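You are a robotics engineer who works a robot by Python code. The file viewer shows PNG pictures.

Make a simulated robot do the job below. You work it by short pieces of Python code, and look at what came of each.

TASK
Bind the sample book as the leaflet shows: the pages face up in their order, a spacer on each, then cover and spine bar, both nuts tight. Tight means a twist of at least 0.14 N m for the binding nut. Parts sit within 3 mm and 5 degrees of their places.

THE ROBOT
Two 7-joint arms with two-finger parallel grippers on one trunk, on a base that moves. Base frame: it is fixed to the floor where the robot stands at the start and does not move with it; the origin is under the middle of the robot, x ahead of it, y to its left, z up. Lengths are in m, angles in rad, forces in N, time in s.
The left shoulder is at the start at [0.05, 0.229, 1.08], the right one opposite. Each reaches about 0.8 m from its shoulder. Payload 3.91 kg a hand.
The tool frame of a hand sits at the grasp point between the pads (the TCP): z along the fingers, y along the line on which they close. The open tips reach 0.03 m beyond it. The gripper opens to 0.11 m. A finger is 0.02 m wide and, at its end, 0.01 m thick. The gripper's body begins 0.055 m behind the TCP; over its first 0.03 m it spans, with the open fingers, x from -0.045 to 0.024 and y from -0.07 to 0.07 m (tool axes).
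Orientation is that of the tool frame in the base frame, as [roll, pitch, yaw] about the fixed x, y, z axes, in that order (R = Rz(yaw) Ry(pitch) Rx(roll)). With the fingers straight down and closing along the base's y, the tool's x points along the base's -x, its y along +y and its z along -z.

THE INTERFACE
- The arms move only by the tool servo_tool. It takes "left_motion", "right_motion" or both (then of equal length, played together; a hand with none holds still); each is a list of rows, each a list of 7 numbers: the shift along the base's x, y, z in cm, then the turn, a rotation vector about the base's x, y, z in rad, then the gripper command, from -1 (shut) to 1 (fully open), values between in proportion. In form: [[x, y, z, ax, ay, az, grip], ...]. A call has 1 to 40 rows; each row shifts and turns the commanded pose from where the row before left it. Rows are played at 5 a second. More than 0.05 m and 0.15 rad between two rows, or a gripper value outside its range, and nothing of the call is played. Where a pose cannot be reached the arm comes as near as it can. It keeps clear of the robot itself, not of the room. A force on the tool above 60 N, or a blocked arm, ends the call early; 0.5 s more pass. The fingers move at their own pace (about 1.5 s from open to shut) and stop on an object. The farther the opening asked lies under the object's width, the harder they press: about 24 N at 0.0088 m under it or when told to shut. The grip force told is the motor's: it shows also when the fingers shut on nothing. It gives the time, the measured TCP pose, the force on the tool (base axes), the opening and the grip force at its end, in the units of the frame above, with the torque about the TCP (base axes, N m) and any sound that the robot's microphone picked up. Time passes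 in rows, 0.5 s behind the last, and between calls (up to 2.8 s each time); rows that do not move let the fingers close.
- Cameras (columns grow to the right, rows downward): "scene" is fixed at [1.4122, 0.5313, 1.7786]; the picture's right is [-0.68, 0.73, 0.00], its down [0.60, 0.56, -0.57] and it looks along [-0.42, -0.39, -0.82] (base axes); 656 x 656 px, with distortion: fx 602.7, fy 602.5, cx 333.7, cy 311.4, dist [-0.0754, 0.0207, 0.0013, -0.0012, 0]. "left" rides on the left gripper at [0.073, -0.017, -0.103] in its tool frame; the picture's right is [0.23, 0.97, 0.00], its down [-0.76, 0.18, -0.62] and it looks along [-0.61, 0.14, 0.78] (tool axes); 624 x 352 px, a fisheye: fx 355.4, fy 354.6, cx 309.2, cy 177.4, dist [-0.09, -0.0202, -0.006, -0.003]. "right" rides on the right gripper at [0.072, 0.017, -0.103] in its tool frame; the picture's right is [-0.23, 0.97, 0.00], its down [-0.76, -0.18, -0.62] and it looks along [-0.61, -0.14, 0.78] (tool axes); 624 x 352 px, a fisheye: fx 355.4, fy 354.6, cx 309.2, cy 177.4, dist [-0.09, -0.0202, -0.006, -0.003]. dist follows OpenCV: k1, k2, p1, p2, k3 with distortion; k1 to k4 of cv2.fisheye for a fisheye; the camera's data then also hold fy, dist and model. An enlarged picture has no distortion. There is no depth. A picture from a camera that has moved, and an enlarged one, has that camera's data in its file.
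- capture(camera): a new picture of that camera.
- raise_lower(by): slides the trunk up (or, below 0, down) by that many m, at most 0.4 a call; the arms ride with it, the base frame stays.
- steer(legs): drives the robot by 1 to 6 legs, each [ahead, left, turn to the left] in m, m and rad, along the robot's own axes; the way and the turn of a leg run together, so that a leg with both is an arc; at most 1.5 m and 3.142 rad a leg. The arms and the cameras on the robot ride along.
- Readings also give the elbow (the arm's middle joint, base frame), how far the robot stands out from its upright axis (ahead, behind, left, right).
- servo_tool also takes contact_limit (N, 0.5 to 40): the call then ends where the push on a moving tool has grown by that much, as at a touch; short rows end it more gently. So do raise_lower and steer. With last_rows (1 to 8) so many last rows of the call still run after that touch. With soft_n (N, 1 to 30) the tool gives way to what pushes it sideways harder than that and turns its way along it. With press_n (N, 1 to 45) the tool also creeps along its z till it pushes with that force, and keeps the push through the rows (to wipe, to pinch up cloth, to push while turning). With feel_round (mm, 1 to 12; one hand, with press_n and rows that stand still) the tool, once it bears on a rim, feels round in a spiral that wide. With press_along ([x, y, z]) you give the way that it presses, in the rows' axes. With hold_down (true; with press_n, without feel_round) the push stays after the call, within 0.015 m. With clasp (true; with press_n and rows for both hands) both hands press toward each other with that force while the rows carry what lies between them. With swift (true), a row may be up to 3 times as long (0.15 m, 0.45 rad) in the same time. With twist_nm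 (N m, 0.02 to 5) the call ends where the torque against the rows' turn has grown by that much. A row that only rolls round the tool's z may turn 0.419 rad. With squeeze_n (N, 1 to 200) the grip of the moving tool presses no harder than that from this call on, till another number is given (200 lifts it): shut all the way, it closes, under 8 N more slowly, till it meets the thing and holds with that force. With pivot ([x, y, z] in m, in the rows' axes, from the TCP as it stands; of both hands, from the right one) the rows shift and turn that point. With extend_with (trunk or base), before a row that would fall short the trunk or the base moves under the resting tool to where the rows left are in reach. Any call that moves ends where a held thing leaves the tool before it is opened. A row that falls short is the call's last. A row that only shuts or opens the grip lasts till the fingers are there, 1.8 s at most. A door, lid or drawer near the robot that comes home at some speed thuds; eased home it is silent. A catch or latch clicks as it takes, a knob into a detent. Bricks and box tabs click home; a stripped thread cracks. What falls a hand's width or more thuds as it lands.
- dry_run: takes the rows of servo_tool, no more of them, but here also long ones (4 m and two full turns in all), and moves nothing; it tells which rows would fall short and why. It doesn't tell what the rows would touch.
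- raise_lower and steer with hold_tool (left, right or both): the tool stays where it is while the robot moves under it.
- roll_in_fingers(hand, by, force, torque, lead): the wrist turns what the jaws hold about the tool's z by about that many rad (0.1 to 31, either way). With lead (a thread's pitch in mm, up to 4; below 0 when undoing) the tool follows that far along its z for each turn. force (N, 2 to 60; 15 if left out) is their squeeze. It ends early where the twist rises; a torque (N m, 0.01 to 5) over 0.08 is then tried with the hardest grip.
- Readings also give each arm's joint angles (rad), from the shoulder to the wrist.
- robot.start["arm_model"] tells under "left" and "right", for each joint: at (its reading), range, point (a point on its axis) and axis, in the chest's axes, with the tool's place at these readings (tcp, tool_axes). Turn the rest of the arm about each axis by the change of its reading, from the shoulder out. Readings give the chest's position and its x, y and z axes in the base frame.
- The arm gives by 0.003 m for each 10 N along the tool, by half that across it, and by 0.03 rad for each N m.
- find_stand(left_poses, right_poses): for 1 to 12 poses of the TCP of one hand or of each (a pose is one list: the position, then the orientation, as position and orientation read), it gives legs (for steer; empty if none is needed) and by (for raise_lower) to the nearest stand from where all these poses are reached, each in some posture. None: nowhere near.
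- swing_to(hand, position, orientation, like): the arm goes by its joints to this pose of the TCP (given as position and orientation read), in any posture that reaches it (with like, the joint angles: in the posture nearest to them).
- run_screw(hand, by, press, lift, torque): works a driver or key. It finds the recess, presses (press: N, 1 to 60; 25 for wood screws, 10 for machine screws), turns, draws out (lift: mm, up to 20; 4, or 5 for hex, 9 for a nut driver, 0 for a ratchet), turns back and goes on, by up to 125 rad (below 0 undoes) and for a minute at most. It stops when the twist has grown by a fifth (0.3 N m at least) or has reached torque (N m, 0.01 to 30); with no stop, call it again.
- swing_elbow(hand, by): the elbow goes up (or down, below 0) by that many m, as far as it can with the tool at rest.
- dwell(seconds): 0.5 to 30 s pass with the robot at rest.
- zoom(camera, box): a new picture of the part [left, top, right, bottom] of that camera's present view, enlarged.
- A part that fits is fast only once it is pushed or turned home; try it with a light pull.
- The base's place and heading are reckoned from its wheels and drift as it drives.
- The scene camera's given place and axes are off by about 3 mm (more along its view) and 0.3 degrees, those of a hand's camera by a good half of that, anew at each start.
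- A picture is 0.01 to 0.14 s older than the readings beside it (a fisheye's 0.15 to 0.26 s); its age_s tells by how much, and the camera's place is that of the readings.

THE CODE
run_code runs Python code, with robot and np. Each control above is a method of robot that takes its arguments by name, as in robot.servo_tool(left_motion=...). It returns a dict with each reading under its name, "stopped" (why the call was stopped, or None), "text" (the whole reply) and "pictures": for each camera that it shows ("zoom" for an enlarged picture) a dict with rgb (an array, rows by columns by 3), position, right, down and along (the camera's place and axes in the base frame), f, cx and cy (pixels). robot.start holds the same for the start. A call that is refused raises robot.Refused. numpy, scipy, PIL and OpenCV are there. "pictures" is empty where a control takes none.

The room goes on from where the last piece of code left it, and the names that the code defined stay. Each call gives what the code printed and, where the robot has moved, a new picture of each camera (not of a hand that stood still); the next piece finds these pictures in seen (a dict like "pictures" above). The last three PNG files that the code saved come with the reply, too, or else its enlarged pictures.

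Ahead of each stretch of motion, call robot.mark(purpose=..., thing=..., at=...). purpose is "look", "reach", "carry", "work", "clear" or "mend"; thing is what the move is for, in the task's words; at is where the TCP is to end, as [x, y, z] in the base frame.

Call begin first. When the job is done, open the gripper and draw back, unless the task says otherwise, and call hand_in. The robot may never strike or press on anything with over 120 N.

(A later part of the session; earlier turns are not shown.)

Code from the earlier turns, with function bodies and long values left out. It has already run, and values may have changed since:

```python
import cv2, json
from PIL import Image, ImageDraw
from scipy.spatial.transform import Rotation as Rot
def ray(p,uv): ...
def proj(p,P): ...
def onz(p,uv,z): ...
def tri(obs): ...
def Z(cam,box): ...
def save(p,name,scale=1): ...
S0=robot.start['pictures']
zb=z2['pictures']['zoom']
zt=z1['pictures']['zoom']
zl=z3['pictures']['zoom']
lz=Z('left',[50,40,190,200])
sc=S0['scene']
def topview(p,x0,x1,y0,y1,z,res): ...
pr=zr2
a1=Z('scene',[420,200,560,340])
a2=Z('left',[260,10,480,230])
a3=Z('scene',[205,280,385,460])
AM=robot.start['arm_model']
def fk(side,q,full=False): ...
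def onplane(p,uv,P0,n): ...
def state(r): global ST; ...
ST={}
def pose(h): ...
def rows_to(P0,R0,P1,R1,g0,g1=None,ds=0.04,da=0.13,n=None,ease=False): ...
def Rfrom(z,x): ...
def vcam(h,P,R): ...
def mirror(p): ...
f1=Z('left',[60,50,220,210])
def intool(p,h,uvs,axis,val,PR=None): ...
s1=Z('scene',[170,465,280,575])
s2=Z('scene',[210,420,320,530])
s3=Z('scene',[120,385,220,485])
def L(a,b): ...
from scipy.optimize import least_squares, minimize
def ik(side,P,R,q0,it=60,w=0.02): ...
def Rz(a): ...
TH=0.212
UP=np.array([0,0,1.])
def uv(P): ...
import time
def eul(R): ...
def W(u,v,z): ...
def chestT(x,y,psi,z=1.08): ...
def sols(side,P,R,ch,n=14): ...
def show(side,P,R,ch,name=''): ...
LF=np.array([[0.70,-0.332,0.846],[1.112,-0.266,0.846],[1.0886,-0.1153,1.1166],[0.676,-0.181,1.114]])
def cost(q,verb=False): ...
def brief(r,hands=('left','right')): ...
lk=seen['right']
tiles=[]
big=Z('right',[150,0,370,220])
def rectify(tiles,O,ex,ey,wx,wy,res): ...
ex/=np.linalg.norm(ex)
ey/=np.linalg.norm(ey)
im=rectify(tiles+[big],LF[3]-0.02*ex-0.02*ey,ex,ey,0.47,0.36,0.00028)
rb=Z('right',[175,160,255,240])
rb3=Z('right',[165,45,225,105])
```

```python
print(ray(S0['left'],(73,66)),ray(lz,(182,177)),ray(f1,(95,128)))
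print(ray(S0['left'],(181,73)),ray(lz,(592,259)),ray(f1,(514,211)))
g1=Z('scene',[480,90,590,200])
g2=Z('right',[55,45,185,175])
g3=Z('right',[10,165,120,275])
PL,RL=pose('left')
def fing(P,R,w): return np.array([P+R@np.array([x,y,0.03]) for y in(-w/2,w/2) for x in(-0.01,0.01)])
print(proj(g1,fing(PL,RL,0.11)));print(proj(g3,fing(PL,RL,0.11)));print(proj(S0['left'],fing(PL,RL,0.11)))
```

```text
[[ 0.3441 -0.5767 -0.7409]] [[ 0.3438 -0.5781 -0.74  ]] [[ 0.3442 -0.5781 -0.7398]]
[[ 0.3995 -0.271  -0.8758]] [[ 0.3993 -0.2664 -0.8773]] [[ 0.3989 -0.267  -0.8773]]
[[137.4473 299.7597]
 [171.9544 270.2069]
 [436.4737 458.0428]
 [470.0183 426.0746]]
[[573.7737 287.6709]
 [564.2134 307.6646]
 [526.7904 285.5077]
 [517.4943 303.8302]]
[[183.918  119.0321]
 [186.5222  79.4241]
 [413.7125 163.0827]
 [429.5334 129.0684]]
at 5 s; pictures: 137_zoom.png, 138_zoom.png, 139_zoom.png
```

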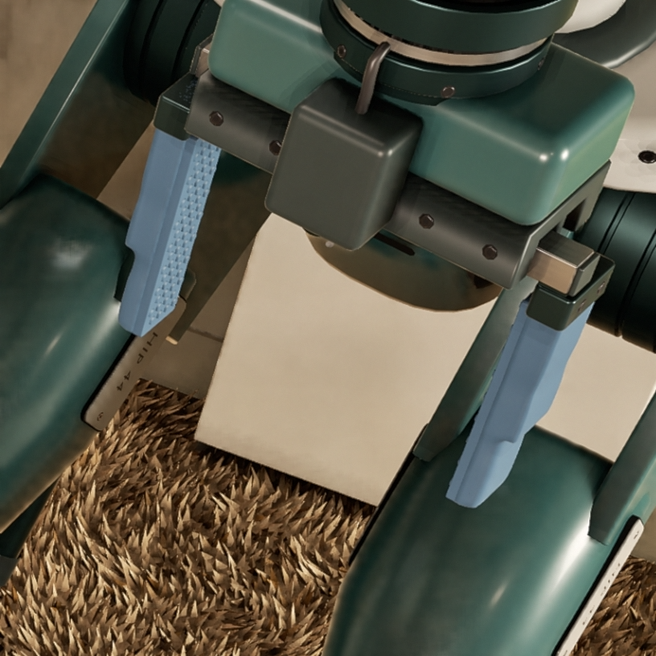

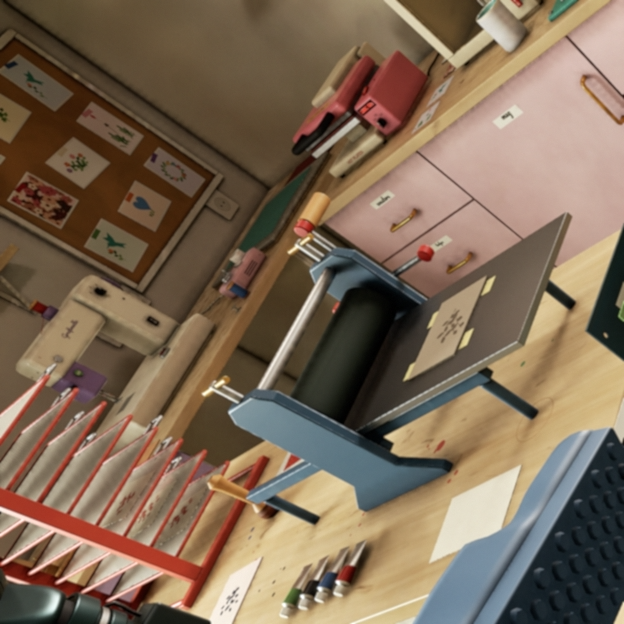

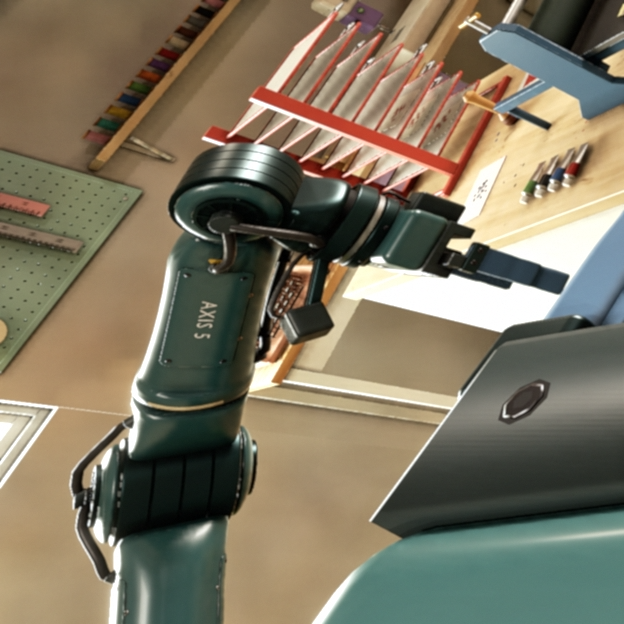

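```python
def mosaic(ps,name,cols=2,grid=True):
    h,w=ps[0]['rgb'].shape[:2];rows=(len(ps)+cols-1)//cols
    im=Image.new('RGB',(w*cols,h*rows))
    for i,p in enumerate(ps): im.paste(Image.fromarray(p['rgb']),((i%cols)*w,(i//cols)*h))
    im.save(name)
lA=Z('left',[140,55,210,125]);lB=Z('left',[400,110,470,180])
rA=Z('right',[145,105,215,175]);rB=Z('right',[410,55,480,125])
PR,RR=pose('right')
for p,P,R in((lA,PL,RL),(lB,PL,RL),(rA,PR,RR),(rB,PR,RR)): print(p['f'],proj(p,fing(P,R,0.11)).round(1).tolist())
mosaic([lA,lB],'m1.png');mosaic([rA,rB],'m2.png')
```

```text
2271.0 [[427.6, 553.2], [426.8, 266.2], [1981.4, 858.8], [2103.8, 625.3]]
2327.8 [[-1464.4, 140.1], [-1465.2, -154.1], [128.3, 453.3], [253.7, 214.0]]
2327.8 [[497.3, 483.1], [368.6, 242.1], [2096.5, 167.6], [2095.5, -129.4]]
2256.3 [[-1386.9, 848.3], [-1511.6, 614.7], [163.2, 542.5], [162.2, 254.7]]
at 5 s; pictures: m1.png, m2.png
```

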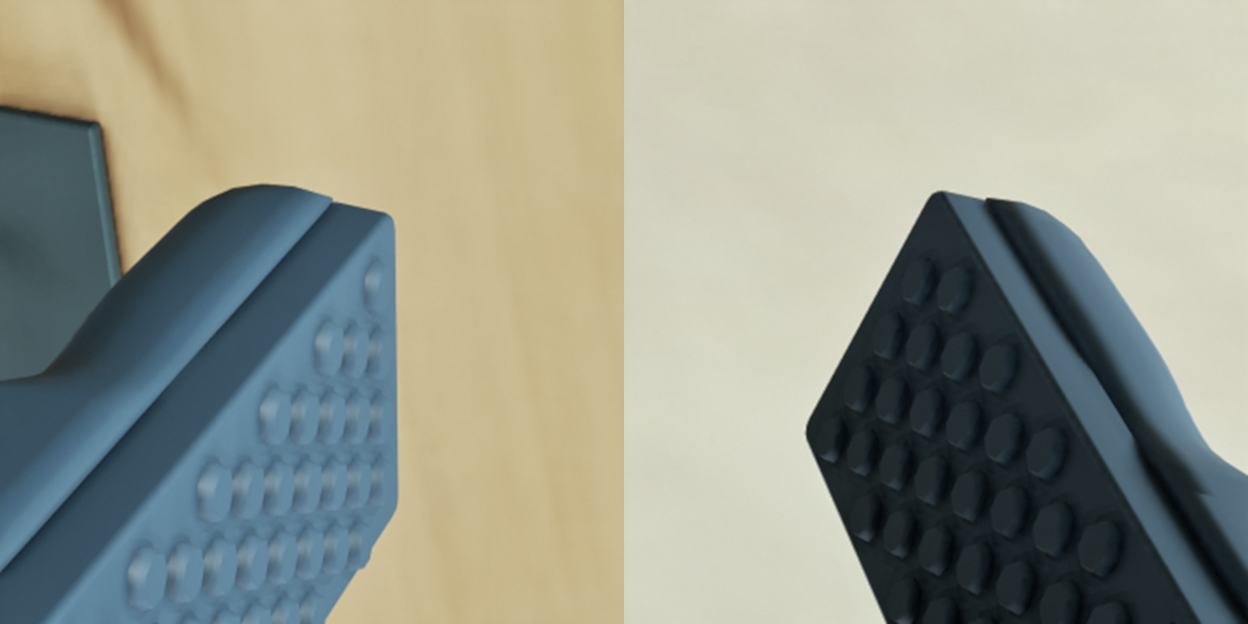

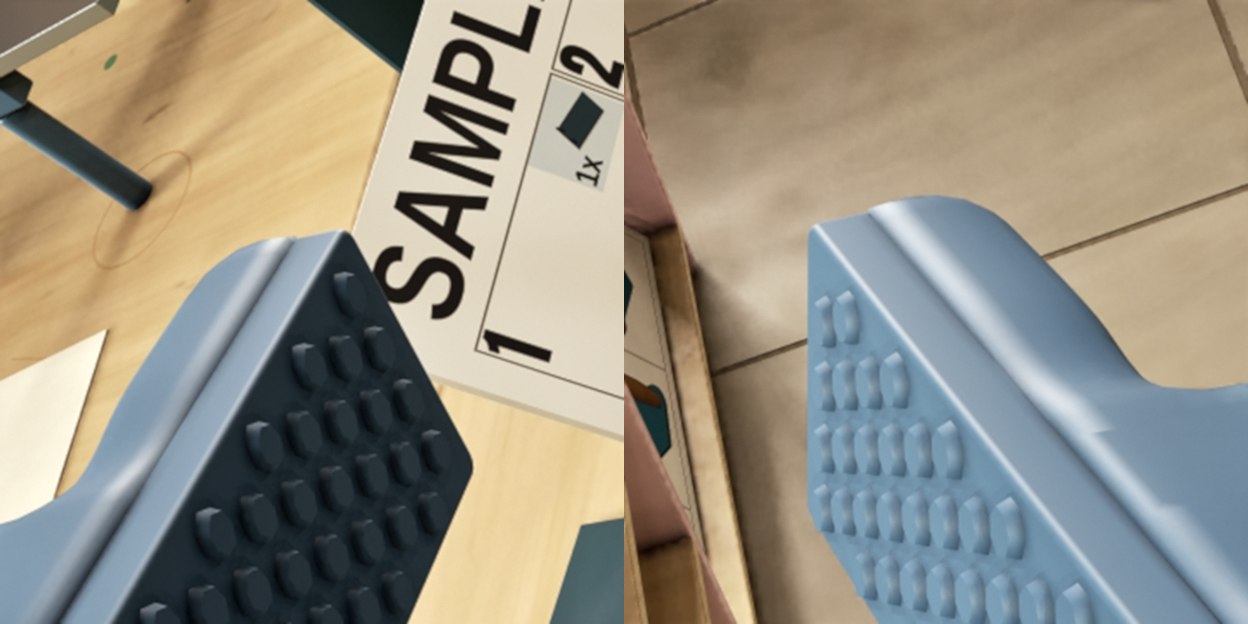

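```python
def corr(p,c):
    # c: 6 numbers, shift (camera axes) and small turn (camera axes)
    q=dict(p);B=np.stack([p['right'],p['down'],p['along']],1)
    q['position']=np.array(p['position'])+B@c[:3];B2=B@Rot.from_rotvec(c[3:]).as_matrix()
    q['right'],q['down'],q['along']=B2.T;return q
def pj(p,X):
    d=np.array(X)-p['position'];return np.array([p['cx']+p['f']*(d@p['right'])/(d@p['along']),p['cy']+p['f']*(d@p['down'])/(d@p['along'])])
# own-finger observations: (cam, pic, P,R, sx, sy, uv)
FO=[('left',lA,PL,RL,1,-1,(395,212)),('left',lA,PL,RL,-1,-1,(399,507)),('left',lB,PL,RL,1,1,(316,188)),('left',lB,PL,RL,-1,1,(180,433)),
    ('right',rA,PR,RR,1,-1,(347,229)),('right',rA,PR,RR,-1,-1,(475,466)),('right',rB,PR,RR,1,1,(185,224)),('right',rB,PR,RR,-1,1,(183,519)),
    ('scene',g1,PL,RL,-1,-1,(140,338)),('scene',g1,PL,RL,1,-1,(177,307)),('scene',g1,PL,RL,-1,1,(445,496)),
    ('right',g3,PL,RL,-1,-1,(571,276)),('right',g3,PL,RL,1,-1,(562,296))]
OB={'c1':[('scene',zb,(348,154)),('left',lz,(182,177)),('right',rb,(409,536))],
    'c2':[('scene',zb,(578,283)),('left',lz,(487,228)),('right',rb,(166,542))],
    'c3':[('scene',zb,(303,548)),('left',lz,(533,552)),('right',rb,(311,87))],
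    'p1':[('scene',zb,(379,138)),('left',lz,(200,247)),('right',rb,(295,465))],
    'p2':[('scene',zb,(520,216)),('left',lz,(394,280)),('right',rb,(151,472))],
    'tc':[('scene',a1,(408,114)),('left',a2,(104,22)),('right',pr,(449,350))],
    't2':[('scene',a1,(158,595)),('left',a2,(126,588))],
    'cov':[('scene',a3,(598,211)),('right',rb3,(188,449))],
    'covf':[('scene',a3,(364,522)),('right',rb3,(293,156))],
    'gr':[('scene',a3,(504,172)),('right',rb3,(275,411))],
    'bedf':[('scene',zt,(531,585)),('right',rb3,(137,134))],
    'sup':[('scene',zl,(486,373)),('left',lz,(80,420))]}
names=list(OB);X0=np.array([tri([(p,u) for _,p,u in OB[n]])[0] for n in names])
CI={'scene':0,'left':6,'right':12}
sig=np.r_[[.003,.003,.006]+[.0052]*3,([.0018,.0018,.0036]+[.003]*3)*2]
def resid(x):
    r=list(x[:18]/sig);gy,gz,gx=x[18:21];r+=[(gy-0.0006)/0.0007,gz/0.0007,gx/0.0005]
    for cam,p,P,R,sx,sy,u in FO:
        q=corr(p,x[CI[cam]:CI[cam]+6]);X=P+R@np.array([sx*(0.01+gx),sy*(0.055+gy),0.03+gz])
        own=np.linalg.norm(X-q['position'])<0.25
        r+=list((pj(q,X)-u)/(2.5 if own else 4))
    for i,n in enumerate(names):
        for cam,p,u in OB[n]:
            r+=list((pj(corr(p,x[CI[cam]:CI[cam]+6]),x[21+3*i:24+3*i])-u)/3)
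    return np.array(r)
sol=least_squares(resid,np.r_[np.zeros(21),X0.ravel()],x_scale=0.003)
print(sol.cost,sol.x[:18].reshape(3,6)*1000,sol.x[18:21]*1000);print(resid(sol.x).round(1))
for i,n in enumerate(names): print(n,sol.x[21+3*i:24+3*i],uv(sol.x[21+3*i:24+3*i]))
CC={k:sol.x[v:v+6].copy() for k,v in CI.items()}
```

```text
31.663341509019997 [[-5.4685 -2.0119  0.4208 11.6229  1.4636  6.8414]
 [-0.6445  1.4531  5.1206 -3.5839 -2.4724 -3.5893]
 [ 0.0235  0.218   1.117  -9.9307  1.0964 -1.1639]] [ 0.6366 -1.1378 -0.1666]
[-1.8 -0.7  0.1  2.2  0.3  1.3 -0.4  0.8  1.4 -1.2 -0.8 -1.2  0.   0.1  0.3 -3.3  0.4 -0.4  0.1 -1.6 -0.3  0.2 -0.5 -0.   0.8 -0.5 -0.4  0.5 -0.1 -0.8 -1.8
  0.1 -0.6  0.3  2.2  0.2 -0.3 -0.3  0.1 -1.2  0.5 -0.5 -0.1  0.1  1.   0.1  0.9  0.3  0.  -0.1 -0.5  0.1 -0.6  1.1 -0.7 -0.   0.9  1.   0.2  0.4 -0.  -0.2
  0.3  0.3 -0.1  0.6 -0.4  0.1  0.4  0.5 -0.   0.8 -0.6  0.   0.7  0.8  0.2 -0.9 -0.3  0.7 -0.1  0.1  0.2  0.9  0.4 -1.4  0.1 -0.8  0.2 -0.6  0.5 -0.7  0.1
 -0.5  0.6 -0.7  0.2 -0.5  0.5 -1.   0.2 -0.5  0.6  0.3  0.6 -0.3  0.1]
c1 [ 0.6157 -0.0611  0.8638] [ 0.5891 -0.1893  0.8638]
c2 [0.6103 0.0523 0.8648] [ 0.6076 -0.0773  0.8648]
c3 [0.7866 0.0599 0.8632] [ 0.7816 -0.107   0.8632]
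p1 [ 0.6274 -0.0379  0.8955] [ 0.6054 -0.169   0.8955]
p2 [0.6245 0.03   0.8959] [ 0.6168 -0.1021  0.8959]
tc [0.516  0.1951 0.8574] [0.5455 0.0822 0.8574]
t2 [0.8027 0.2673 0.8481] [0.841  0.0924 0.8481]
cov [0.9967 0.2142 0.9778] [ 1.0195 -0.0004  0.9778]
covf [1.1705 0.2407 0.9755] [ 1.1949 -0.011   0.9755]
gr [1.0069 0.1682 0.9734] [ 1.0198 -0.0474  0.9734]
bedf [1.267  0.4292 0.9664] [1.329  0.153  0.9664]
sup [ 0.7481 -0.1435  0.865 ] [ 0.7012 -0.2977  0.865 ]
at 5 s; pictures: none, as the robot has not moved
```

```python
def arc_leg(x0,y0,p0,x1,y1,p1):
    d=Rz(-p0)[:2,:2]@np.array([x1-x0,y1-y0]);t=p1-p0
    s=1 if abs(t)<1e-6 else (t/2)/np.sin(t/2)
    b=Rz(-t/2)[:2,:2]@d*s
    return [float(b[0]),float(b[1]),float(t)]
tg=W(0.49,0.43,0);psi=TH-np.pi/2
leg=arc_leg(*ST['robot x, y, heading'],tg[0],tg[1],psi);print(leg,tg)
endP=tg+Rz(psi)@np.array([0.5356,0.207,1.165])
robot.mark(purpose='reach',thing='purple page',at=list(map(float,endP)))
r=state(robot.raise_lower(by=0.08));brief(r)
r=state(robot.steer(legs=[leg]));print(r['text'])
```

```text
[-0.02723267638557897, 0.7049449289888964, -1.3577963267948967] [0.3886 0.5235 0.    ]
t 6.6 stopped None
left [0.5329 0.2077 1.1649] [-3.141  0.    -3.14 ] F [0.7, 0.0, 0.1] M [0.0, 0.0, 0.01] w 0.1101 g 0.1 q [1.937, 0.565, -1.541, 1.23, -1.346, 1.883, -2.435]
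right [ 0.5224 -0.5482  1.353 ] [-2.308 -1.117 -0.479] F [-0.1, -0.4, 0.1] M [0.01, 0.0, 0.0] w 0.1102 g 0.1 q [2.065, 1.262, -1.279, 0.991, -1.121, 1.244, -0.253]
base [-0.0018, 0.0006, -0.001] chest [0.0006, 0.0003, 1.1605] out [0.581, 0.295, 0.441, 0.676]
time: 13.5
left_position: [0.7267, 0.0881, 1.1647]
left_orientation: [-3.141, 0.0, 1.825]
left_wrist_force: [0.2, 0.4, 1.0]
left_moment: [0.0, -0.01, -0.03]
left_gripper_width: 0.1101
left_grip_force: 0.0
left_joint angles: [1.939, 0.564, -1.541, 1.229, -1.346, 1.885, -2.435]
left_elbow: [0.8334, 0.351, 1.2596]
right_position: [-0.0094, -0.0909, 1.3537]
right_orientation: [-2.306, -1.118, -1.8]
right_wrist_force: [1.0, -0.1, -1.0]
right_moment: [-0.04, 0.01, -0.03]
right_gripper_width: 0.1102
right_grip_force: 0.0
right_joint angles: [2.066, 1.26, -1.278, 0.99, -1.122, 1.246, -0.253]
right_elbow: [-0.076, 0.2795, 1.2189]
trunk travel left (down, up): [-0.38, 0.123]
robot x, y, heading: [0.3925, 0.5534, -1.318]
stands out: [0.581, 0.295, 0.441, 0.676]
chest position: [0.3906, 0.5513, 1.159]
chest axes: [[0.2495, -0.9684, 0.0002], [0.9684, 0.2495, 0.0], [0.0, 0.0002, 1.0]]
cut short: leg 1
at 14 s; pictures: scene, right, left
```

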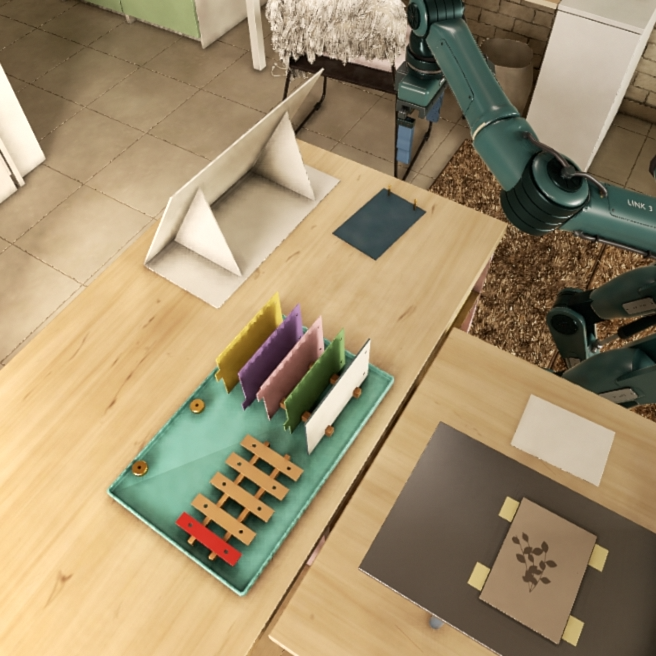

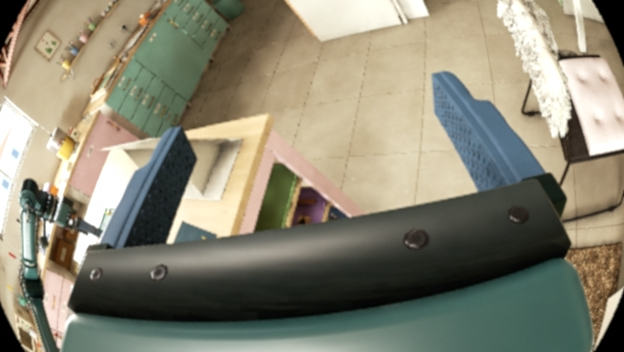

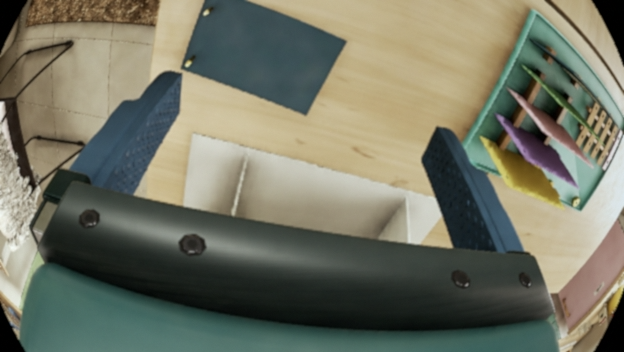

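```python
print({k:v for k,v in r.items() if k not in('text','pictures')})
print(uv([0.3925,0.5534,0]))
L2=seen['left'];S2=seen['scene'];R2=seen['right']
k1=Z('scene',[500,250,656,406])
k2=Z('left',[0,0,624,352])
k3=Z('left',[170,0,360,130])
```

```text
{'stopped': None, 'time': 13.5, 'left_position': [0.7267, 0.0881, 1.1647], 'left_orientation': [-3.141, 0.0, 1.825], 'left_wrist_force': [0.2, 0.4, 1.0], 'left_moment': [0.0, -0.01, -0.03], 'left_gripper_width': 0.1101, 'left_grip_force': 0.0, 'left_joint angles': [1.939, 0.564, -1.541, 1.229, -1.346, 1.885, -2.435], 'left_elbow': [0.8334, 0.351, 1.2596], 'right_position': [-0.0094, -0.0909, 1.3537], 'right_orientation': [-2.306, -1.118, -1.8], 'right_wrist_force': [1.0, -0.1, -1.0], 'right_moment': [-0.04, 0.01, -0.03], 'right_gripper_width': 0.1102, 'right_grip_force': 0.0, 'right_joint angles': [2.066, 1.26, -1.278, 0.99, -1.122, 1.246, -0.253], 'right_elbow': [-0.076, 0.2795, 1.2189], 'trunk travel left (down, up)': [-0.38, 0.123], 'robot x, y, heading': [0.3925, 0.5534, -1.318], 'stands out': [0.581, 0.295, 0.441, 0.676], 'chest position': [0.3906, 0.5513, 1.159], 'chest axes': [[0.2495, -0.9684, 0.0002], [0.9684, 0.2495, 0.0], [0.0, 0.0002, 1.0]], 'cut short': 'leg 1'}
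[0.5002 0.4584 0.    ]
at 14 s; pictures: 147_zoom.png, 148_zoom.png, 149_zoom.png
```

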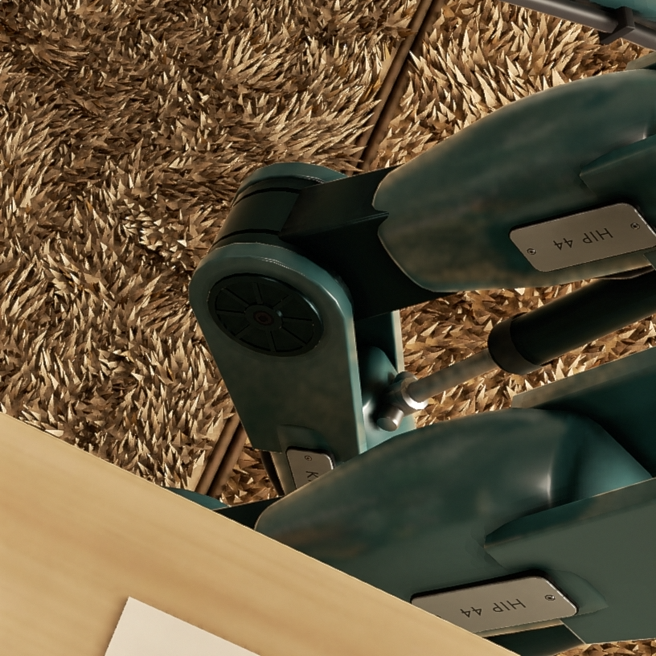

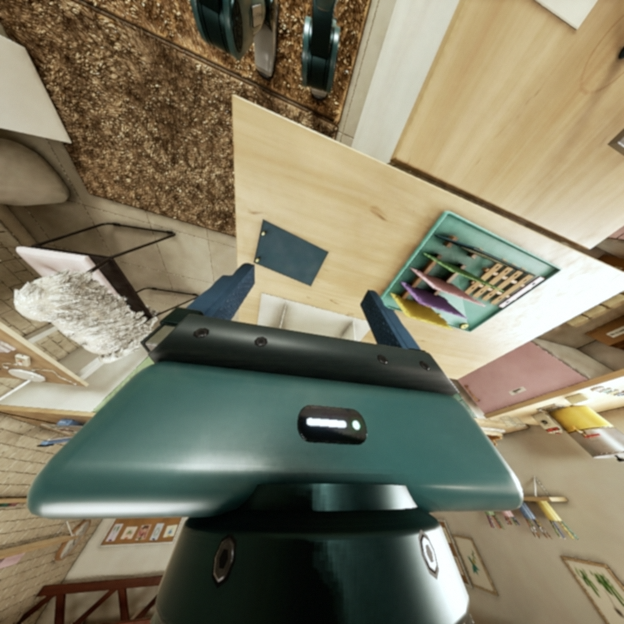

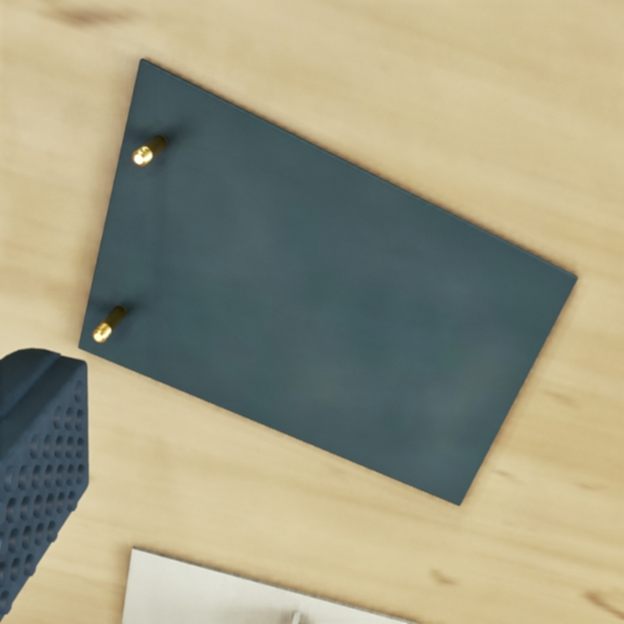

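```python
H=0.86
def C(p,cam): return corr(p,CC[cam])
b=onz(C(k3,'left'),[(79,347),(142,59),(578,277),(460,505)],H+.003);print('book',b,uv(b))
print('book (scene)',onz(C(zb,'scene'),[(348,154),(578,283),(303,548),(67,403)],H+.003))
t=onz(C(k2,'left'),[(233,96),(236,260),(338,141),(590,248)],H);print('table',t,uv(t))
t=onz(C(k2,'left'),[(391,160),(460,0)],H-.005);print('t2',t,uv(t))
t=onz(C(a1,'scene'),[(408,114),(82,656)],H);print('table scene',uv(t), 't2',uv(onz(C(a1,'scene'),[(158,595),(290,656)],H-.005)))
k4=Z('left',[180,0,480,10])
print('right knee inner face',tri([(C(k1,'scene'),(265,316)),(C(k2,'left'),(240,28))]))
```

```text
book [[ 0.6151 -0.0571  0.863 ]
 [ 0.61    0.0561  0.863 ]
 [ 0.7855  0.0647  0.863 ]
 [ 0.7909 -0.0485  0.863 ]] [[ 0.5893 -0.1852  0.863 ]
 [ 0.6081 -0.0735  0.863 ]
 [ 0.7815 -0.1021  0.863 ]
 [ 0.763  -0.2138  0.863 ]]
book (scene) [[ 0.6151 -0.0621  0.863 ]
 [ 0.6103  0.0511  0.863 ]
 [ 0.7867  0.0594  0.863 ]
 [ 0.7922 -0.0536  0.863 ]]
table [[ 0.5188  0.2001  0.86  ]
 [ 0.57   -0.0746  0.86  ]
 [ 0.6978  0.2391  0.86  ]
 [ 1.3859  0.3908  0.86  ]] [[ 0.5492  0.0864  0.86  ]
 [ 0.5415 -0.1929  0.86  ]
 [ 0.7325  0.0869  0.86  ]
 [ 1.4371  0.0904  0.86  ]]
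t2 [[0.8039 0.2679 0.855 ]
 [0.7714 0.418  0.855 ]] [[0.8423 0.0928 0.855 ]
 [0.8421 0.2463 0.855 ]]
table scene [[0.5478 0.0838 0.86  ]
 [0.8912 0.0788 0.86  ]] t2 [[0.8457 0.0922 0.855 ]
 [0.8462 0.1493 0.855 ]]
right knee inner face (array([0.3487, 0.3725, 0.4679]), [0.0005008376495380776, 0.0005008376495380472])
at 14 s; pictures: 150_zoom.png
```

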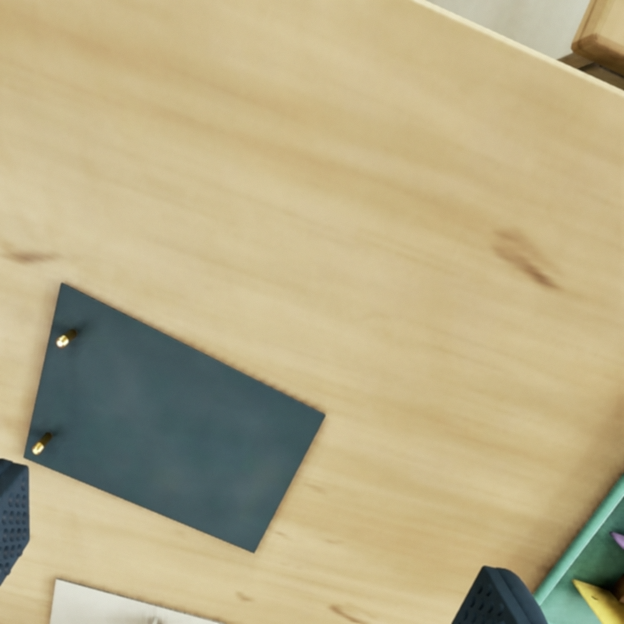

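```python
tg=W(0.612,0.34,0);psi=TH-np.pi/2
leg=arc_leg(*ST['robot x, y, heading'],tg[0],tg[1],psi);print(leg,tg)
endP=tg+Rz(psi)@np.array([0.5356,0.207,1.165])
robot.mark(purpose='reach',thing='purple page',at=list(map(float,endP)))
r=state(robot.steer(legs=[leg],contact_limit=15));print(r['text'])
print(uv(r['robot x, y, heading']))
```

```text
[0.12068737477378269, 0.10941220085072387, -0.04079632679489653] [0.5268 0.4612 0.    ]
time: 18.1
left_position: [0.7891, 0.0298, 1.1652]
left_orientation: [-3.141, 0.0, 1.801]
left_wrist_force: [-0.6, 0.2, -0.2]
left_moment: [0.0, 0.01, -0.01]
left_gripper_width: 0.1101
left_grip_force: 0.0
left_joint angles: [1.939, 0.564, -1.541, 1.229, -1.346, 1.883, -2.435]
left_elbow: [0.9034, 0.2911, 1.2579]
right_position: [0.0482, -0.1304, 1.3544]
right_orientation: [-2.304, -1.118, -1.822]
right_wrist_force: [-0.7, 0.0, -0.1]
right_moment: [0.0, -0.01, -0.02]
right_gripper_width: 0.1102
right_grip_force: 0.1
right_joint angles: [2.066, 1.26, -1.278, 0.99, -1.122, 1.246, -0.253]
right_elbow: [-0.0053, 0.2412, 1.22]
trunk travel left (down, up): [-0.38, 0.123]
robot x, y, heading: [0.4641, 0.5024, -1.346]
stands out: [0.581, 0.295, 0.441, 0.676]
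chest position: [0.464, 0.5017, 1.159]
chest axes: [[0.2272, -0.9738, 0.0], [0.9738, 0.2272, 0.0], [0.0, 0.0, 1.0]]
stops so far: 1
stopped in leg 1: the robot was blocked (the scanner: something stands in the base's way); the commanded pose is now the measured one
[ 0.5594  0.3935 -1.346 ]
at 18 s; pictures: scene, right, left
```

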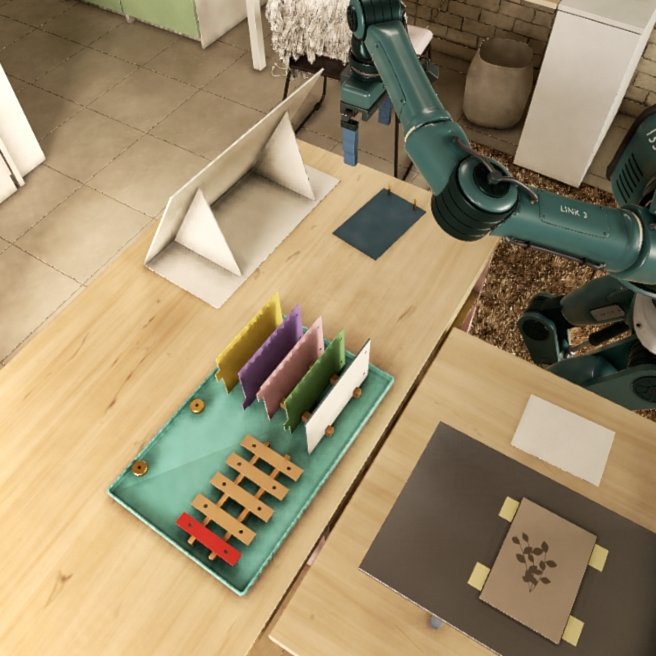

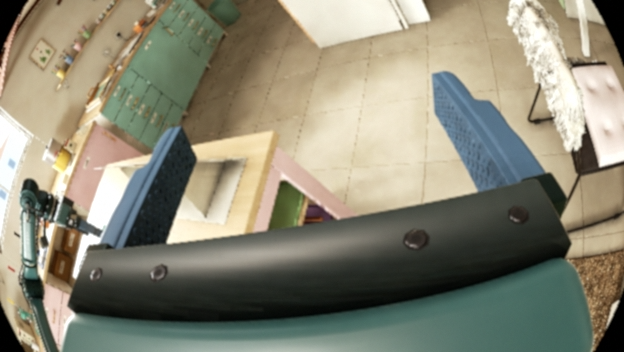

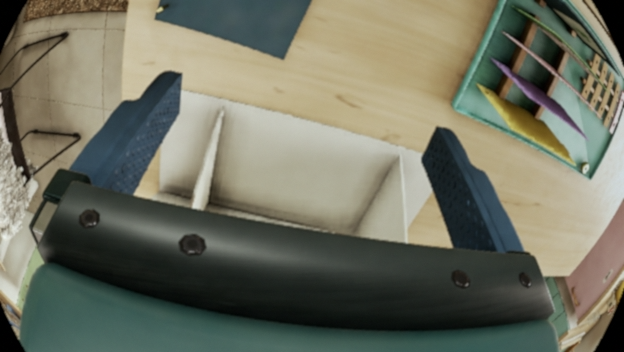

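```python
def mount(p,P,R): return np.r_[R.T@(p['position']-P),R.T@p['right'],R.T@p['along']]
print(mount(S0['right'],np.array(robot.start['right_position']),Rot.from_euler('xyz',robot.start['right_orientation']).as_matrix()))
print(mount(lk,PR,RR));print(mount(seen['right'],*pose('right')))
print(mount(S0['left'],np.array(robot.start['left_position']),Rot.from_euler('xyz',robot.start['left_orientation']).as_matrix()))
print(mount(lA,PL,RL));print(mount(seen['left'],*pose('left')))
print(seen['scene']['position'],seen['scene']['right'])
m1=Z('left',[450,20,600,180])
m2=Z('left',[560,40,624,150])
m3=Z('left',[140,0,320,60])
```

```text
[ 0.0746  0.0184 -0.1032 -0.2309  0.973   0.0016 -0.6038 -0.1446  0.7838]
[ 0.0724  0.0181 -0.1029 -0.2274  0.9738  0.0015 -0.6082 -0.1432  0.7807]
[ 0.0722  0.0167 -0.101  -0.2291  0.9734 -0.0011 -0.6072 -0.1421  0.7817]
[ 0.0735 -0.0164 -0.1035  0.2266  0.974  -0.0005 -0.6067  0.1416  0.7821]
[ 0.0735 -0.0164 -0.1035  0.2268  0.974  -0.0006 -0.6067  0.1418  0.7821]
[ 0.0716 -0.0174 -0.1036  0.2275  0.9738 -0.0001 -0.6076  0.142   0.7814]
[1.4122 0.5313 1.7786] [-0.6815  0.7319  0.    ]
at 18 s; pictures: 153_zoom.png, 154_zoom.png, 155_zoom.png
```

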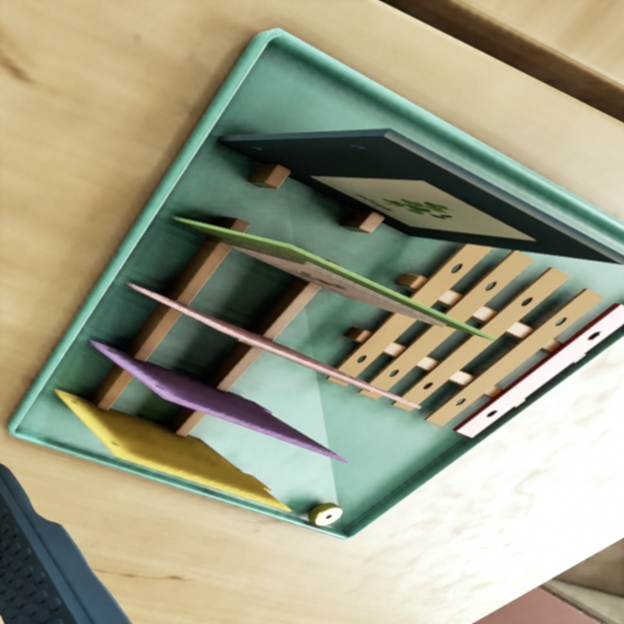

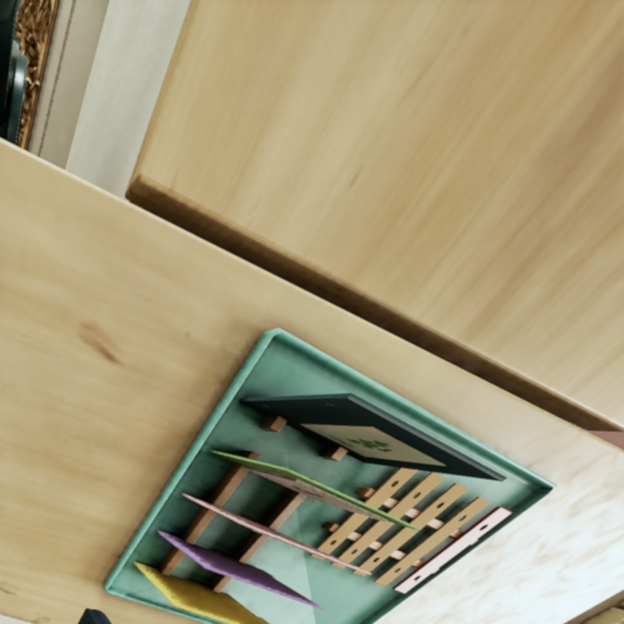

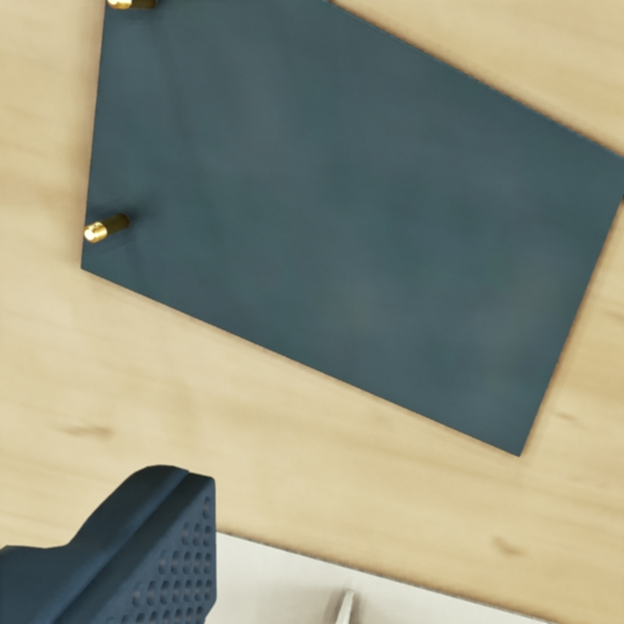

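```python
def orth(B):
    u_,s_,v_=np.linalg.svd(B);return u_@v_
NOM={'left':(np.array([0.0728,-0.0168,-0.1030]),orth(np.array([[0.2275,0.9738,0],[-0.7615,0.1779,-0.6233],[-0.607,0.1418,0.782]]).T)),
     'right':(np.array([0.0725,0.0172,-0.1028]),orth(np.array([[-0.2285,0.9735,0],[-0.7612,-0.1787,-0.6235],[-0.607,-0.1425,0.782]]).T))}
VIEWS={};OBS=[];FOBS=[]
def addview(name,cam,p,PR=None,stand=2):
    if cam=='scene': VIEWS[name]=dict(cam=cam,stand=None,P=np.array(p['position']),R=orth(np.stack([p['right'],p['down'],p['along']],1)));return
    P,R=PR if PR is not None else pose(cam)
    B=orth(np.stack([p['right'],p['down'],p['along']],1));R2=B@NOM[cam][1].T;Rm=orth(R+R2)
    Pm=(P+(p['position']-Rm@NOM[cam][0]))/2
    VIEWS[name]=dict(cam=cam,stand=stand,P=Pm,R=Rm)
def nrmz(p,u):
    d=ray(p,u)[0];B=orth(np.stack([p['right'],p['down'],p['along']],1));c=B.T@d;return c[:2]/c[2]
def ob(view,p,pts,s=2.0):
    for n,u in pts.items(): OBS.append((view,n,nrmz(p,u),s/p['f']))
def rd(r,h): return np.array(r[h+'_position'],float),Rot.from_euler('xyz',r[h+'_orientation']).as_matrix()
addview('sc','scene',sc)
addview('L0','left',S0['left'],rd(robot.start,'left'),0)
addview('R0','right',S0['right'],rd(robot.start,'right'),0)
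addview('R1','right',lk,(PR,RR),0)
addview('L2','left',k3,(np.array([0.7267,0.0881,1.1647]),Rot.from_euler('xyz',[-3.141,0,1.825]).as_matrix()),1)
addview('L3','left',m1)
ob('sc',zb,dict(c1=(348,154),c2=(578,283),c3=(303,548),c4=(67,403),p1=(379,138),p2=(520,216)))
ob('L0',lz,dict(c1=(182,177),c2=(487,228),c3=(533,552),p1=(200,247),p2=(394,280)))
ob('R1',rb,dict(c1=(409,536),c2=(166,542),c3=(311,87),p1=(295,465),p2=(151,472)))
ob('L2',k3,dict(c1=(79,347),c2=(142,59),c3=(578,277),c4=(460,505),p1=(101,335),p2=(141,156)))
ob('L3',m3,dict(c1=(81,267),c4=(520,456),p1=(90,234)))
ob('sc',a1,dict(tc=(408,114)));ob('L0',a2,dict(tc=(104,22)),4);ob('R0',pr,dict(tc=(449,350)),3);ob('L2',k2,dict(tc=(233,96)))
ob('sc',a3,dict(cov=(598,211),covf=(364,522),gr=(504,172),grf=(291,440),puf=(123,341),yef=(41,291),pu=(343,84),pi=(423,129)))
ob('R1',rb3,dict(cov=(188,449),covf=(293,156),gr=(275,411)))
ob('L3',m1,dict(cov=(386,130),gr=(293,245),grf=(494,338),puf=(348,462),yef=(292,511)))
ob('L3',m1,dict(s1b=(457,269),s1a=(363,361),s2a=(397,374),s2b=(493,284),s3a=(429,387),s3b=(529,301),s4a=(464,401),s4b=(565,319),s5a=(492,414),s5b=(594,335),n1=(329,517)),1.5)
ob('sc',s2,dict(s1a=(267,151),s1b=(470,286),s2a=(179,260),s2b=(384,399),s3a=(89,379),s3b=(296,525)),1.5)
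ob('sc',s1,dict(s4a=(218,241),s4b=(424,392),s5a=(127,355),s5b=(336,512)),1.5);ob('sc',s3,dict(n1=(507,131)),1.5)
for cam,p,P,R,sx,sy,u in FO[:8]: FOBS.append((cam,sx,sy,0.110,nrmz(p,u),2.5/p['f']))
HOBS=[('sc','L0',-1,-1,0.11,nrmz(g1,(140,338)),3/g1['f']),('sc','L0',1,-1,0.11,nrmz(g1,(177,307)),3/g1['f']),('sc','L0',-1,1,0.11,nrmz(g1,(445,496)),3/g1['f']),
      ('R1','L0',-1,-1,0.11,nrmz(g3,(571,276)),3/g3['f']),('R1','L0',1,-1,0.11,nrmz(g3,(562,296)),3/g3['f'])]
PTS={};PAR={};CONS=[]
def rv(v): return Rot.from_rotvec(v).as_matrix()
def mountof(cam,par=None):
    c=(par or PAR).get('m'+cam,np.zeros(6));t,B=NOM[cam];return t+B@c[:3],B@rv(c[3:])
def toolof(name,par=None):
    par=par or PAR;v=VIEWS[name];c=par.get('v'+name,np.zeros(6));P=v['P']+c[:3];R=rv(c[3:])@v['R']
    if v['stand'] is not None and 's%d'%v['stand'] in par:
        s=par['s%d'%v['stand']];o=np.array([0.6,0,0]);P=o+Rz(s[2])@(P-o)+np.array([s[0],s[1],0]);R=Rz(s[2])@R
    return P,R
def camof(name,par=None):
    v=VIEWS[name];P,R=toolof(name,par)
    if v['cam']=='scene': return P,R
    t,B=mountof(v['cam'],par);return P+R@t,R@B
CUR=2
def BA(verbose=True):
    sg={'mleft':[.002,.002,.004]+[.004]*3,'mright':[.002,.002,.004]+[.004]*3,'fing':[.0005,.0007,.0007]}
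    for n,v in VIEWS.items():
        sg['v'+n]=[.008]*3+[.01]*3 if v['cam']=='scene' else [.0007]*3+[.002]*3
        if v['stand'] not in(None,CUR): sg['s%d'%v['stand']]=[.008,.008,.01]
    cnt={}
    for o in OBS: cnt.setdefault(o[1],set()).add(o[0])
    pn=[n for n in cnt if len(cnt[n])>1]
    for n in pn:
        if n not in PTS:
            A=np.zeros((3,3));b=np.zeros(3)
            for o in OBS:
                if o[1]==n:
                    c,B=camof(o[0]);d=B@np.r_[o[2],1];d/=np.linalg.norm(d);M=np.eye(3)-np.outer(d,d);A+=M;b+=M@c
            PTS[n]=np.linalg.solve(A,b)
    keys=list(sg);idx=np.cumsum([0]+[len(sg[k]) for k in keys]);S=np.concatenate([sg[k] for k in keys]);N=idx[-1]
    x0=np.r_[np.concatenate([PAR.get(k,np.zeros(len(sg[k]))) for k in keys]),np.concatenate([PTS[n] for n in pn])]
    oo=[o for o in OBS if o[1] in pn];pi={n:i for i,n in enumerate(pn)}
    def f(x):
        par={k:x[idx[i]:idx[i+1]] for i,k in enumerate(keys)};X=x[N:].reshape(-1,3);cams={n:camof(n,par) for n in VIEWS}
        r=[x[:N]/S]
        for vn,n,u,s in oo:
            c,B=cams[vn];d=B.T@(X[pi[n]]-c);r.append((d[:2]/d[2]-u)/s)
        g=par['fing'];mm={h:mountof(h,par) for h in NOM}
        fp=lambda sx,sy,w:np.array([sx*(0.01+g[0]),sy*(w/2+0.0006+g[1]),0.03+g[2]])
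        for cam,sx,sy,w,u,s in FOBS:
            t,B=mm[cam];d=B.T@(fp(sx,sy,w)-t);r.append((d[:2]/d[2]-u)/s)
        for vn,hn,sx,sy,w,u,s in HOBS:
            c,B=cams[vn];P,R=toolof(hn,par);d=B.T@(P+R@fp(sx,sy,w)-c);r.append((d[:2]/d[2]-u)/s)
        D={n:X[pi[n]] for n in pn}
        for cf in CONS: r.append(np.atleast_1d(cf(D)))
        return np.concatenate(r)
    s=least_squares(f,x0,x_scale=0.003,loss='soft_l1',f_scale=2.0,max_nfev=25)
    for i,k in enumerate(keys): PAR[k]=s.x[idx[i]:idx[i+1]].copy()
    for n in pn: PTS[n]=s.x[N+3*pi[n]:N+3*pi[n]+3].copy()
    rr=f(s.x)
    if verbose:
        print('cost',s.cost,len(rr)-len(x0))
        for k in keys: print(k,(PAR[k]*1000).round(1),end='; ')
        print();e=rr[N:N+2*len(oo)].reshape(-1,2)
        print('bad',[(o[0],o[1],x.round(1).tolist()) for o,x in zip(oo,e) if np.abs(x).max()>2.5])
def CV(p,name):
    q=dict(p);c,B=camof(name);q['position']=c;q['right'],q['down'],q['along']=B.T;return q
CONS.append(lambda D:np.array([D['c1'][2]-D['c2'][2],D['c1'][2]-D['c3'][2],D['c1'][2]-D['c4'][2],D['p1'][2]-D['p2'][2]]+[D['s1a'][2]-D[k][2] for k in('s1b','s2a','s2b','s3a','s3b','s4a','s4b')])/0.0004)
t0=time.time();BA();print(time.time()-t0)
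for n in PTS: print(n,PTS[n],uv(PTS[n]))
```

```text
cost 48.232062779339316 95
mleft [ 0.2  1.3  4.7 -1.2 -4.5 -3.3]; mright [ 1.   0.5  1.3 -7.1  0.1 -2.2]; fing [-0.2  0.1 -0.6]; vsc [ -3.1  -0.    0.7 -10.    4.1  -4.3]; vL0 [ 0.4  0.2  0.4 -0.2 -0.8 -0.5]; s0 [0.6 4.9 5.4]; vR0 [-0.  0.  0.  0. -0.  0.]; vR1 [-0.4 -0.1 -0.3 -2.5 -0.3  4.3]; vL2 [ 0.  -0.   0.4  0.   0.1  0.1]; s1 [ 0.5 -2.5  3. ]; vL3 [ 0.  -0.  -0.5  0.3  0.9 -0.2]; 
bad [('L3', 'n1', [0.3, -12.9])]
2.7444260120391846
c1 [ 0.616  -0.057   0.8638] [ 0.5902 -0.1853  0.8638]
c2 [0.6103 0.0562 0.864 ] [ 0.6084 -0.0734  0.864 ]
c3 [0.7858 0.0648 0.8638] [ 0.7819 -0.102   0.8638]
c4 [ 0.7916 -0.0484  0.8638] [ 0.7637 -0.2139  0.8638]
p1 [ 0.6279 -0.0334  0.8953] [ 0.6068 -0.1647  0.8953]
p2 [0.6244 0.0346 0.8954] [ 0.6177 -0.0976  0.8954]
tc [0.5153 0.1998 0.8571] [0.5458 0.0869 0.8571]
cov [0.9942 0.2198 0.9786] [1.0182 0.0057 0.9786]
covf [1.1676 0.2468 0.9772] [ 1.1934 -0.0044  0.9772]
gr [1.005  0.1742 0.9747] [ 1.0192 -0.0411  0.9747]
grf [1.1608 0.1982 0.9737] [ 1.1766 -0.0505  0.9737]
puf [1.1761 0.1123 0.9728] [ 1.1734 -0.1376  0.9728]
yef [1.1837 0.0688 0.9738] [ 1.1717 -0.1818  0.9738]
s1b [1.2087 0.2457 0.8776] [ 1.2333 -0.0142  0.8776]
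s1a [1.2194 0.1785 0.8778] [ 1.2296 -0.0821  0.8778]
s2a [1.2562 0.184  0.8779] [ 1.2668 -0.0845  0.8779]
s2b [1.2452 0.2512 0.8777] [ 1.2702 -0.0165  0.8777]
s3a [1.2937 0.1905 0.8777] [ 1.3049 -0.086   0.8777]
s3b [1.2831 0.258  0.8777] [ 1.3086 -0.0178  0.8777]
s4a [1.3356 0.1957 0.8778] [ 1.3469 -0.0897  0.8778]
s4b [1.325  0.2632 0.8778] [ 1.3507 -0.0215  0.8778]
s5a [1.3701 0.201  0.8784] [ 1.3817 -0.0918  0.8784]
s5b [1.3593 0.2685 0.8778] [ 1.3854 -0.0235  0.8778]
n1 [1.2472 0.0885 0.9392] [ 1.2378 -0.1759  0.9392]
at 18 s; pictures: none, as the robot has not moved
```

```python
OBS[:]=[(o[0],'n2' if (o[0],o[1])==('L3','n1') else o[1],o[2],o[3]) for o in OBS];PTS.pop('n1')
ob('sc',s3,dict(n2=(129,538)),1.5);BA();print(PTS['n2'],uv(PTS['n2']))
A3=CV(a3,'sc')
tops=onz(A3,[(266,43),(343,84),(423,129),(504,172)],0.974);topf=onz(A3,[(41,291),(123,341),(204,392),(291,440)],0.974)
bot=onz(A3,[(88,414),(160,461),(237,509),(316,558)],0.862)
for a,b,c_ in zip(tops,topf,bot):
    d=b-a;print(a,b,np.linalg.norm(d),np.arctan2(d[1],d[0]),c_)
print('n1',onz(CV(s3,'sc'),[(507,131)],PTS['n2'][2]))
def CH(): return np.array(ST['chest position']),np.array(ST['chest axes']).T
print(CH())
def axes(a): u_=np.array([np.cos(a),np.sin(a),0]);return u_,np.cross(UP,u_)
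tu,tv_=axes(0.155);bu,bv=axes(0.050)
Rpg=Rfrom(-UP,-tu)
G=tops[1]+0.08*tu;G[2]=0.979
P0,R0=pose('left')
print(robot.dry_run(left_motion=rows_to(P0,R0,G+0.06*UP,Rpg,1,-0.5)+rows_to(G+0.06*UP,Rpg,G,Rpg,-0.5))['text'])
show('left',G,Rpg,CH(),'purple')
for be_,off in((35,0),(45,0),(45,0.036)):
  for k in '12345':
    be=np.radians(be_);Rs=Rfrom(-UP*np.cos(be)-tv_*np.sin(be),-tv_)
    c_=(PTS['s%sa'%k]+PTS['s%sb'%k])/2+off*tv_-0.008*UP;P=c_-0.03*Rs[:,2]+0.01*Rs[:,0]
    sh=CH()[0]+CH()[1]@np.array(AM['left']['point'][1]);d=P-0.19*Rs[:,2]-sh
    print(be_,off,k,'%.3f horiz %.3f'%(np.linalg.norm(d),np.linalg.norm(d[:2])),'wrist z %.3f'%(d[2]+sh[2]))
```

```text
cost 25.484285079954997 95
mleft [ 0.1  1.3  4.5 -1.1 -3.9 -3.1]; mright [ 1.   0.6  1.1 -7.1  0.1 -2.2]; fing [-0.2  0.2 -0.6]; vsc [ -1.2   0.1  -1.4 -10.3   6.3  -4.5]; vL0 [ 0.4  0.1  0.3 -0.3 -0.7 -0.6]; s0 [0.8 5.  5.1]; vR0 [-0.   0.   0.   0.1 -0.   0. ]; vR1 [-0.4 -0.1 -0.3 -2.5 -0.3  4.4]; vL2 [ 0.  -0.   0.4  0.   0.1  0.1]; s1 [ 0.5 -2.4  3. ]; vL3 [-0.  -0.  -0.4  0.4  0.7 -0.2]; 
bad []
[1.3674 0.0736 0.8767] [ 1.3522 -0.2158  0.8767]
[1.0261 0.0448 0.974 ] [1.1843 0.0696 0.974 ] 0.16012525279924966 0.15555389055010085 [1.1818 0.0725 0.862 ]
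[1.0187 0.0876 0.974 ] [1.177  0.1136 0.974 ] 0.160371108933328 0.16327859368305594 [1.1754 0.1154 0.862 ]
[1.0123 0.1317 0.974 ] [1.1705 0.1564 0.974 ] 0.16013638113540918 0.15473250075132292 [1.1681 0.1591 0.862 ]
[1.0049 0.1742 0.974 ] [1.1616 0.1987 0.974 ] 0.15859858762425383 0.1551152550753273 [1.1606 0.2026 0.862 ]
n1 [[1.2352 0.0566 0.8767]]
(array([0.464 , 0.5017, 1.159 ]), array([[ 0.2272,  0.9738,  0.    ],
       [-0.9738,  0.2272,  0.    ],
       [ 0.    ,  0.    ,  1.    ]]))
every row is in reach
purple wrist dist 0.569
    [ 1.5   0.98 -1.38  0.88 -1.68  1.64 -1.75] elbow uv [1.04 0.16 1.15]
    [ 1.62  0.98 -1.64  0.88  1.61 -1.57  1.39] elbow uv [1.04 0.16 1.17]
    [-1.13  2.3   0.6   0.88  2.21 -1.31  1.3 ] elbow uv [1.02 0.15 1.23]
    [ 1.83  0.18  2.07  0.88  1.01  1.34 -2.57] elbow uv [0.87 0.05 1.23]
    [-1.08  2.37  0.39  0.88 -0.74  1.25 -1.9 ] elbow uv [1.   0.14 1.25]
    [ 1.2   0.87 -0.67  0.88  0.98 -1.85  1.31] elbow uv [1.02 0.15 1.1 ]
    [ 1.44  0.14  1.25  0.88  1.89  1.74 -2.62] elbow uv [0.86 0.05 1.12]
35 0 1 0.538 horiz 0.528 wrist z 1.056
35 0 2 0.570 horiz 0.561 wrist z 1.056
35 0 3 0.604 horiz 0.595 wrist z 1.056
35 0 4 0.642 horiz 0.634 wrist z 1.056
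35 0 5 0.674 horiz 0.666 wrist z 1.057
45 0 1 0.529 horiz 0.514 wrist z 1.033
45 0 2 0.562 horiz 0.548 wrist z 1.033
45 0 3 0.596 horiz 0.583 wrist z 1.033
45 0 4 0.635 horiz 0.622 wrist z 1.033
45 0 5 0.667 horiz 0.655 wrist z 1.033
45 0.036 1 0.516 horiz 0.500 wrist z 1.033
45 0.036 2 0.549 horiz 0.534 wrist z 1.033
45 0.036 3 0.584 horiz 0.570 wrist z 1.033
45 0.036 4 0.624 horiz 0.611 wrist z 1.033
45 0.036 5 0.656 horiz 0.644 wrist z 1.033
at 18 s; pictures: scene
```

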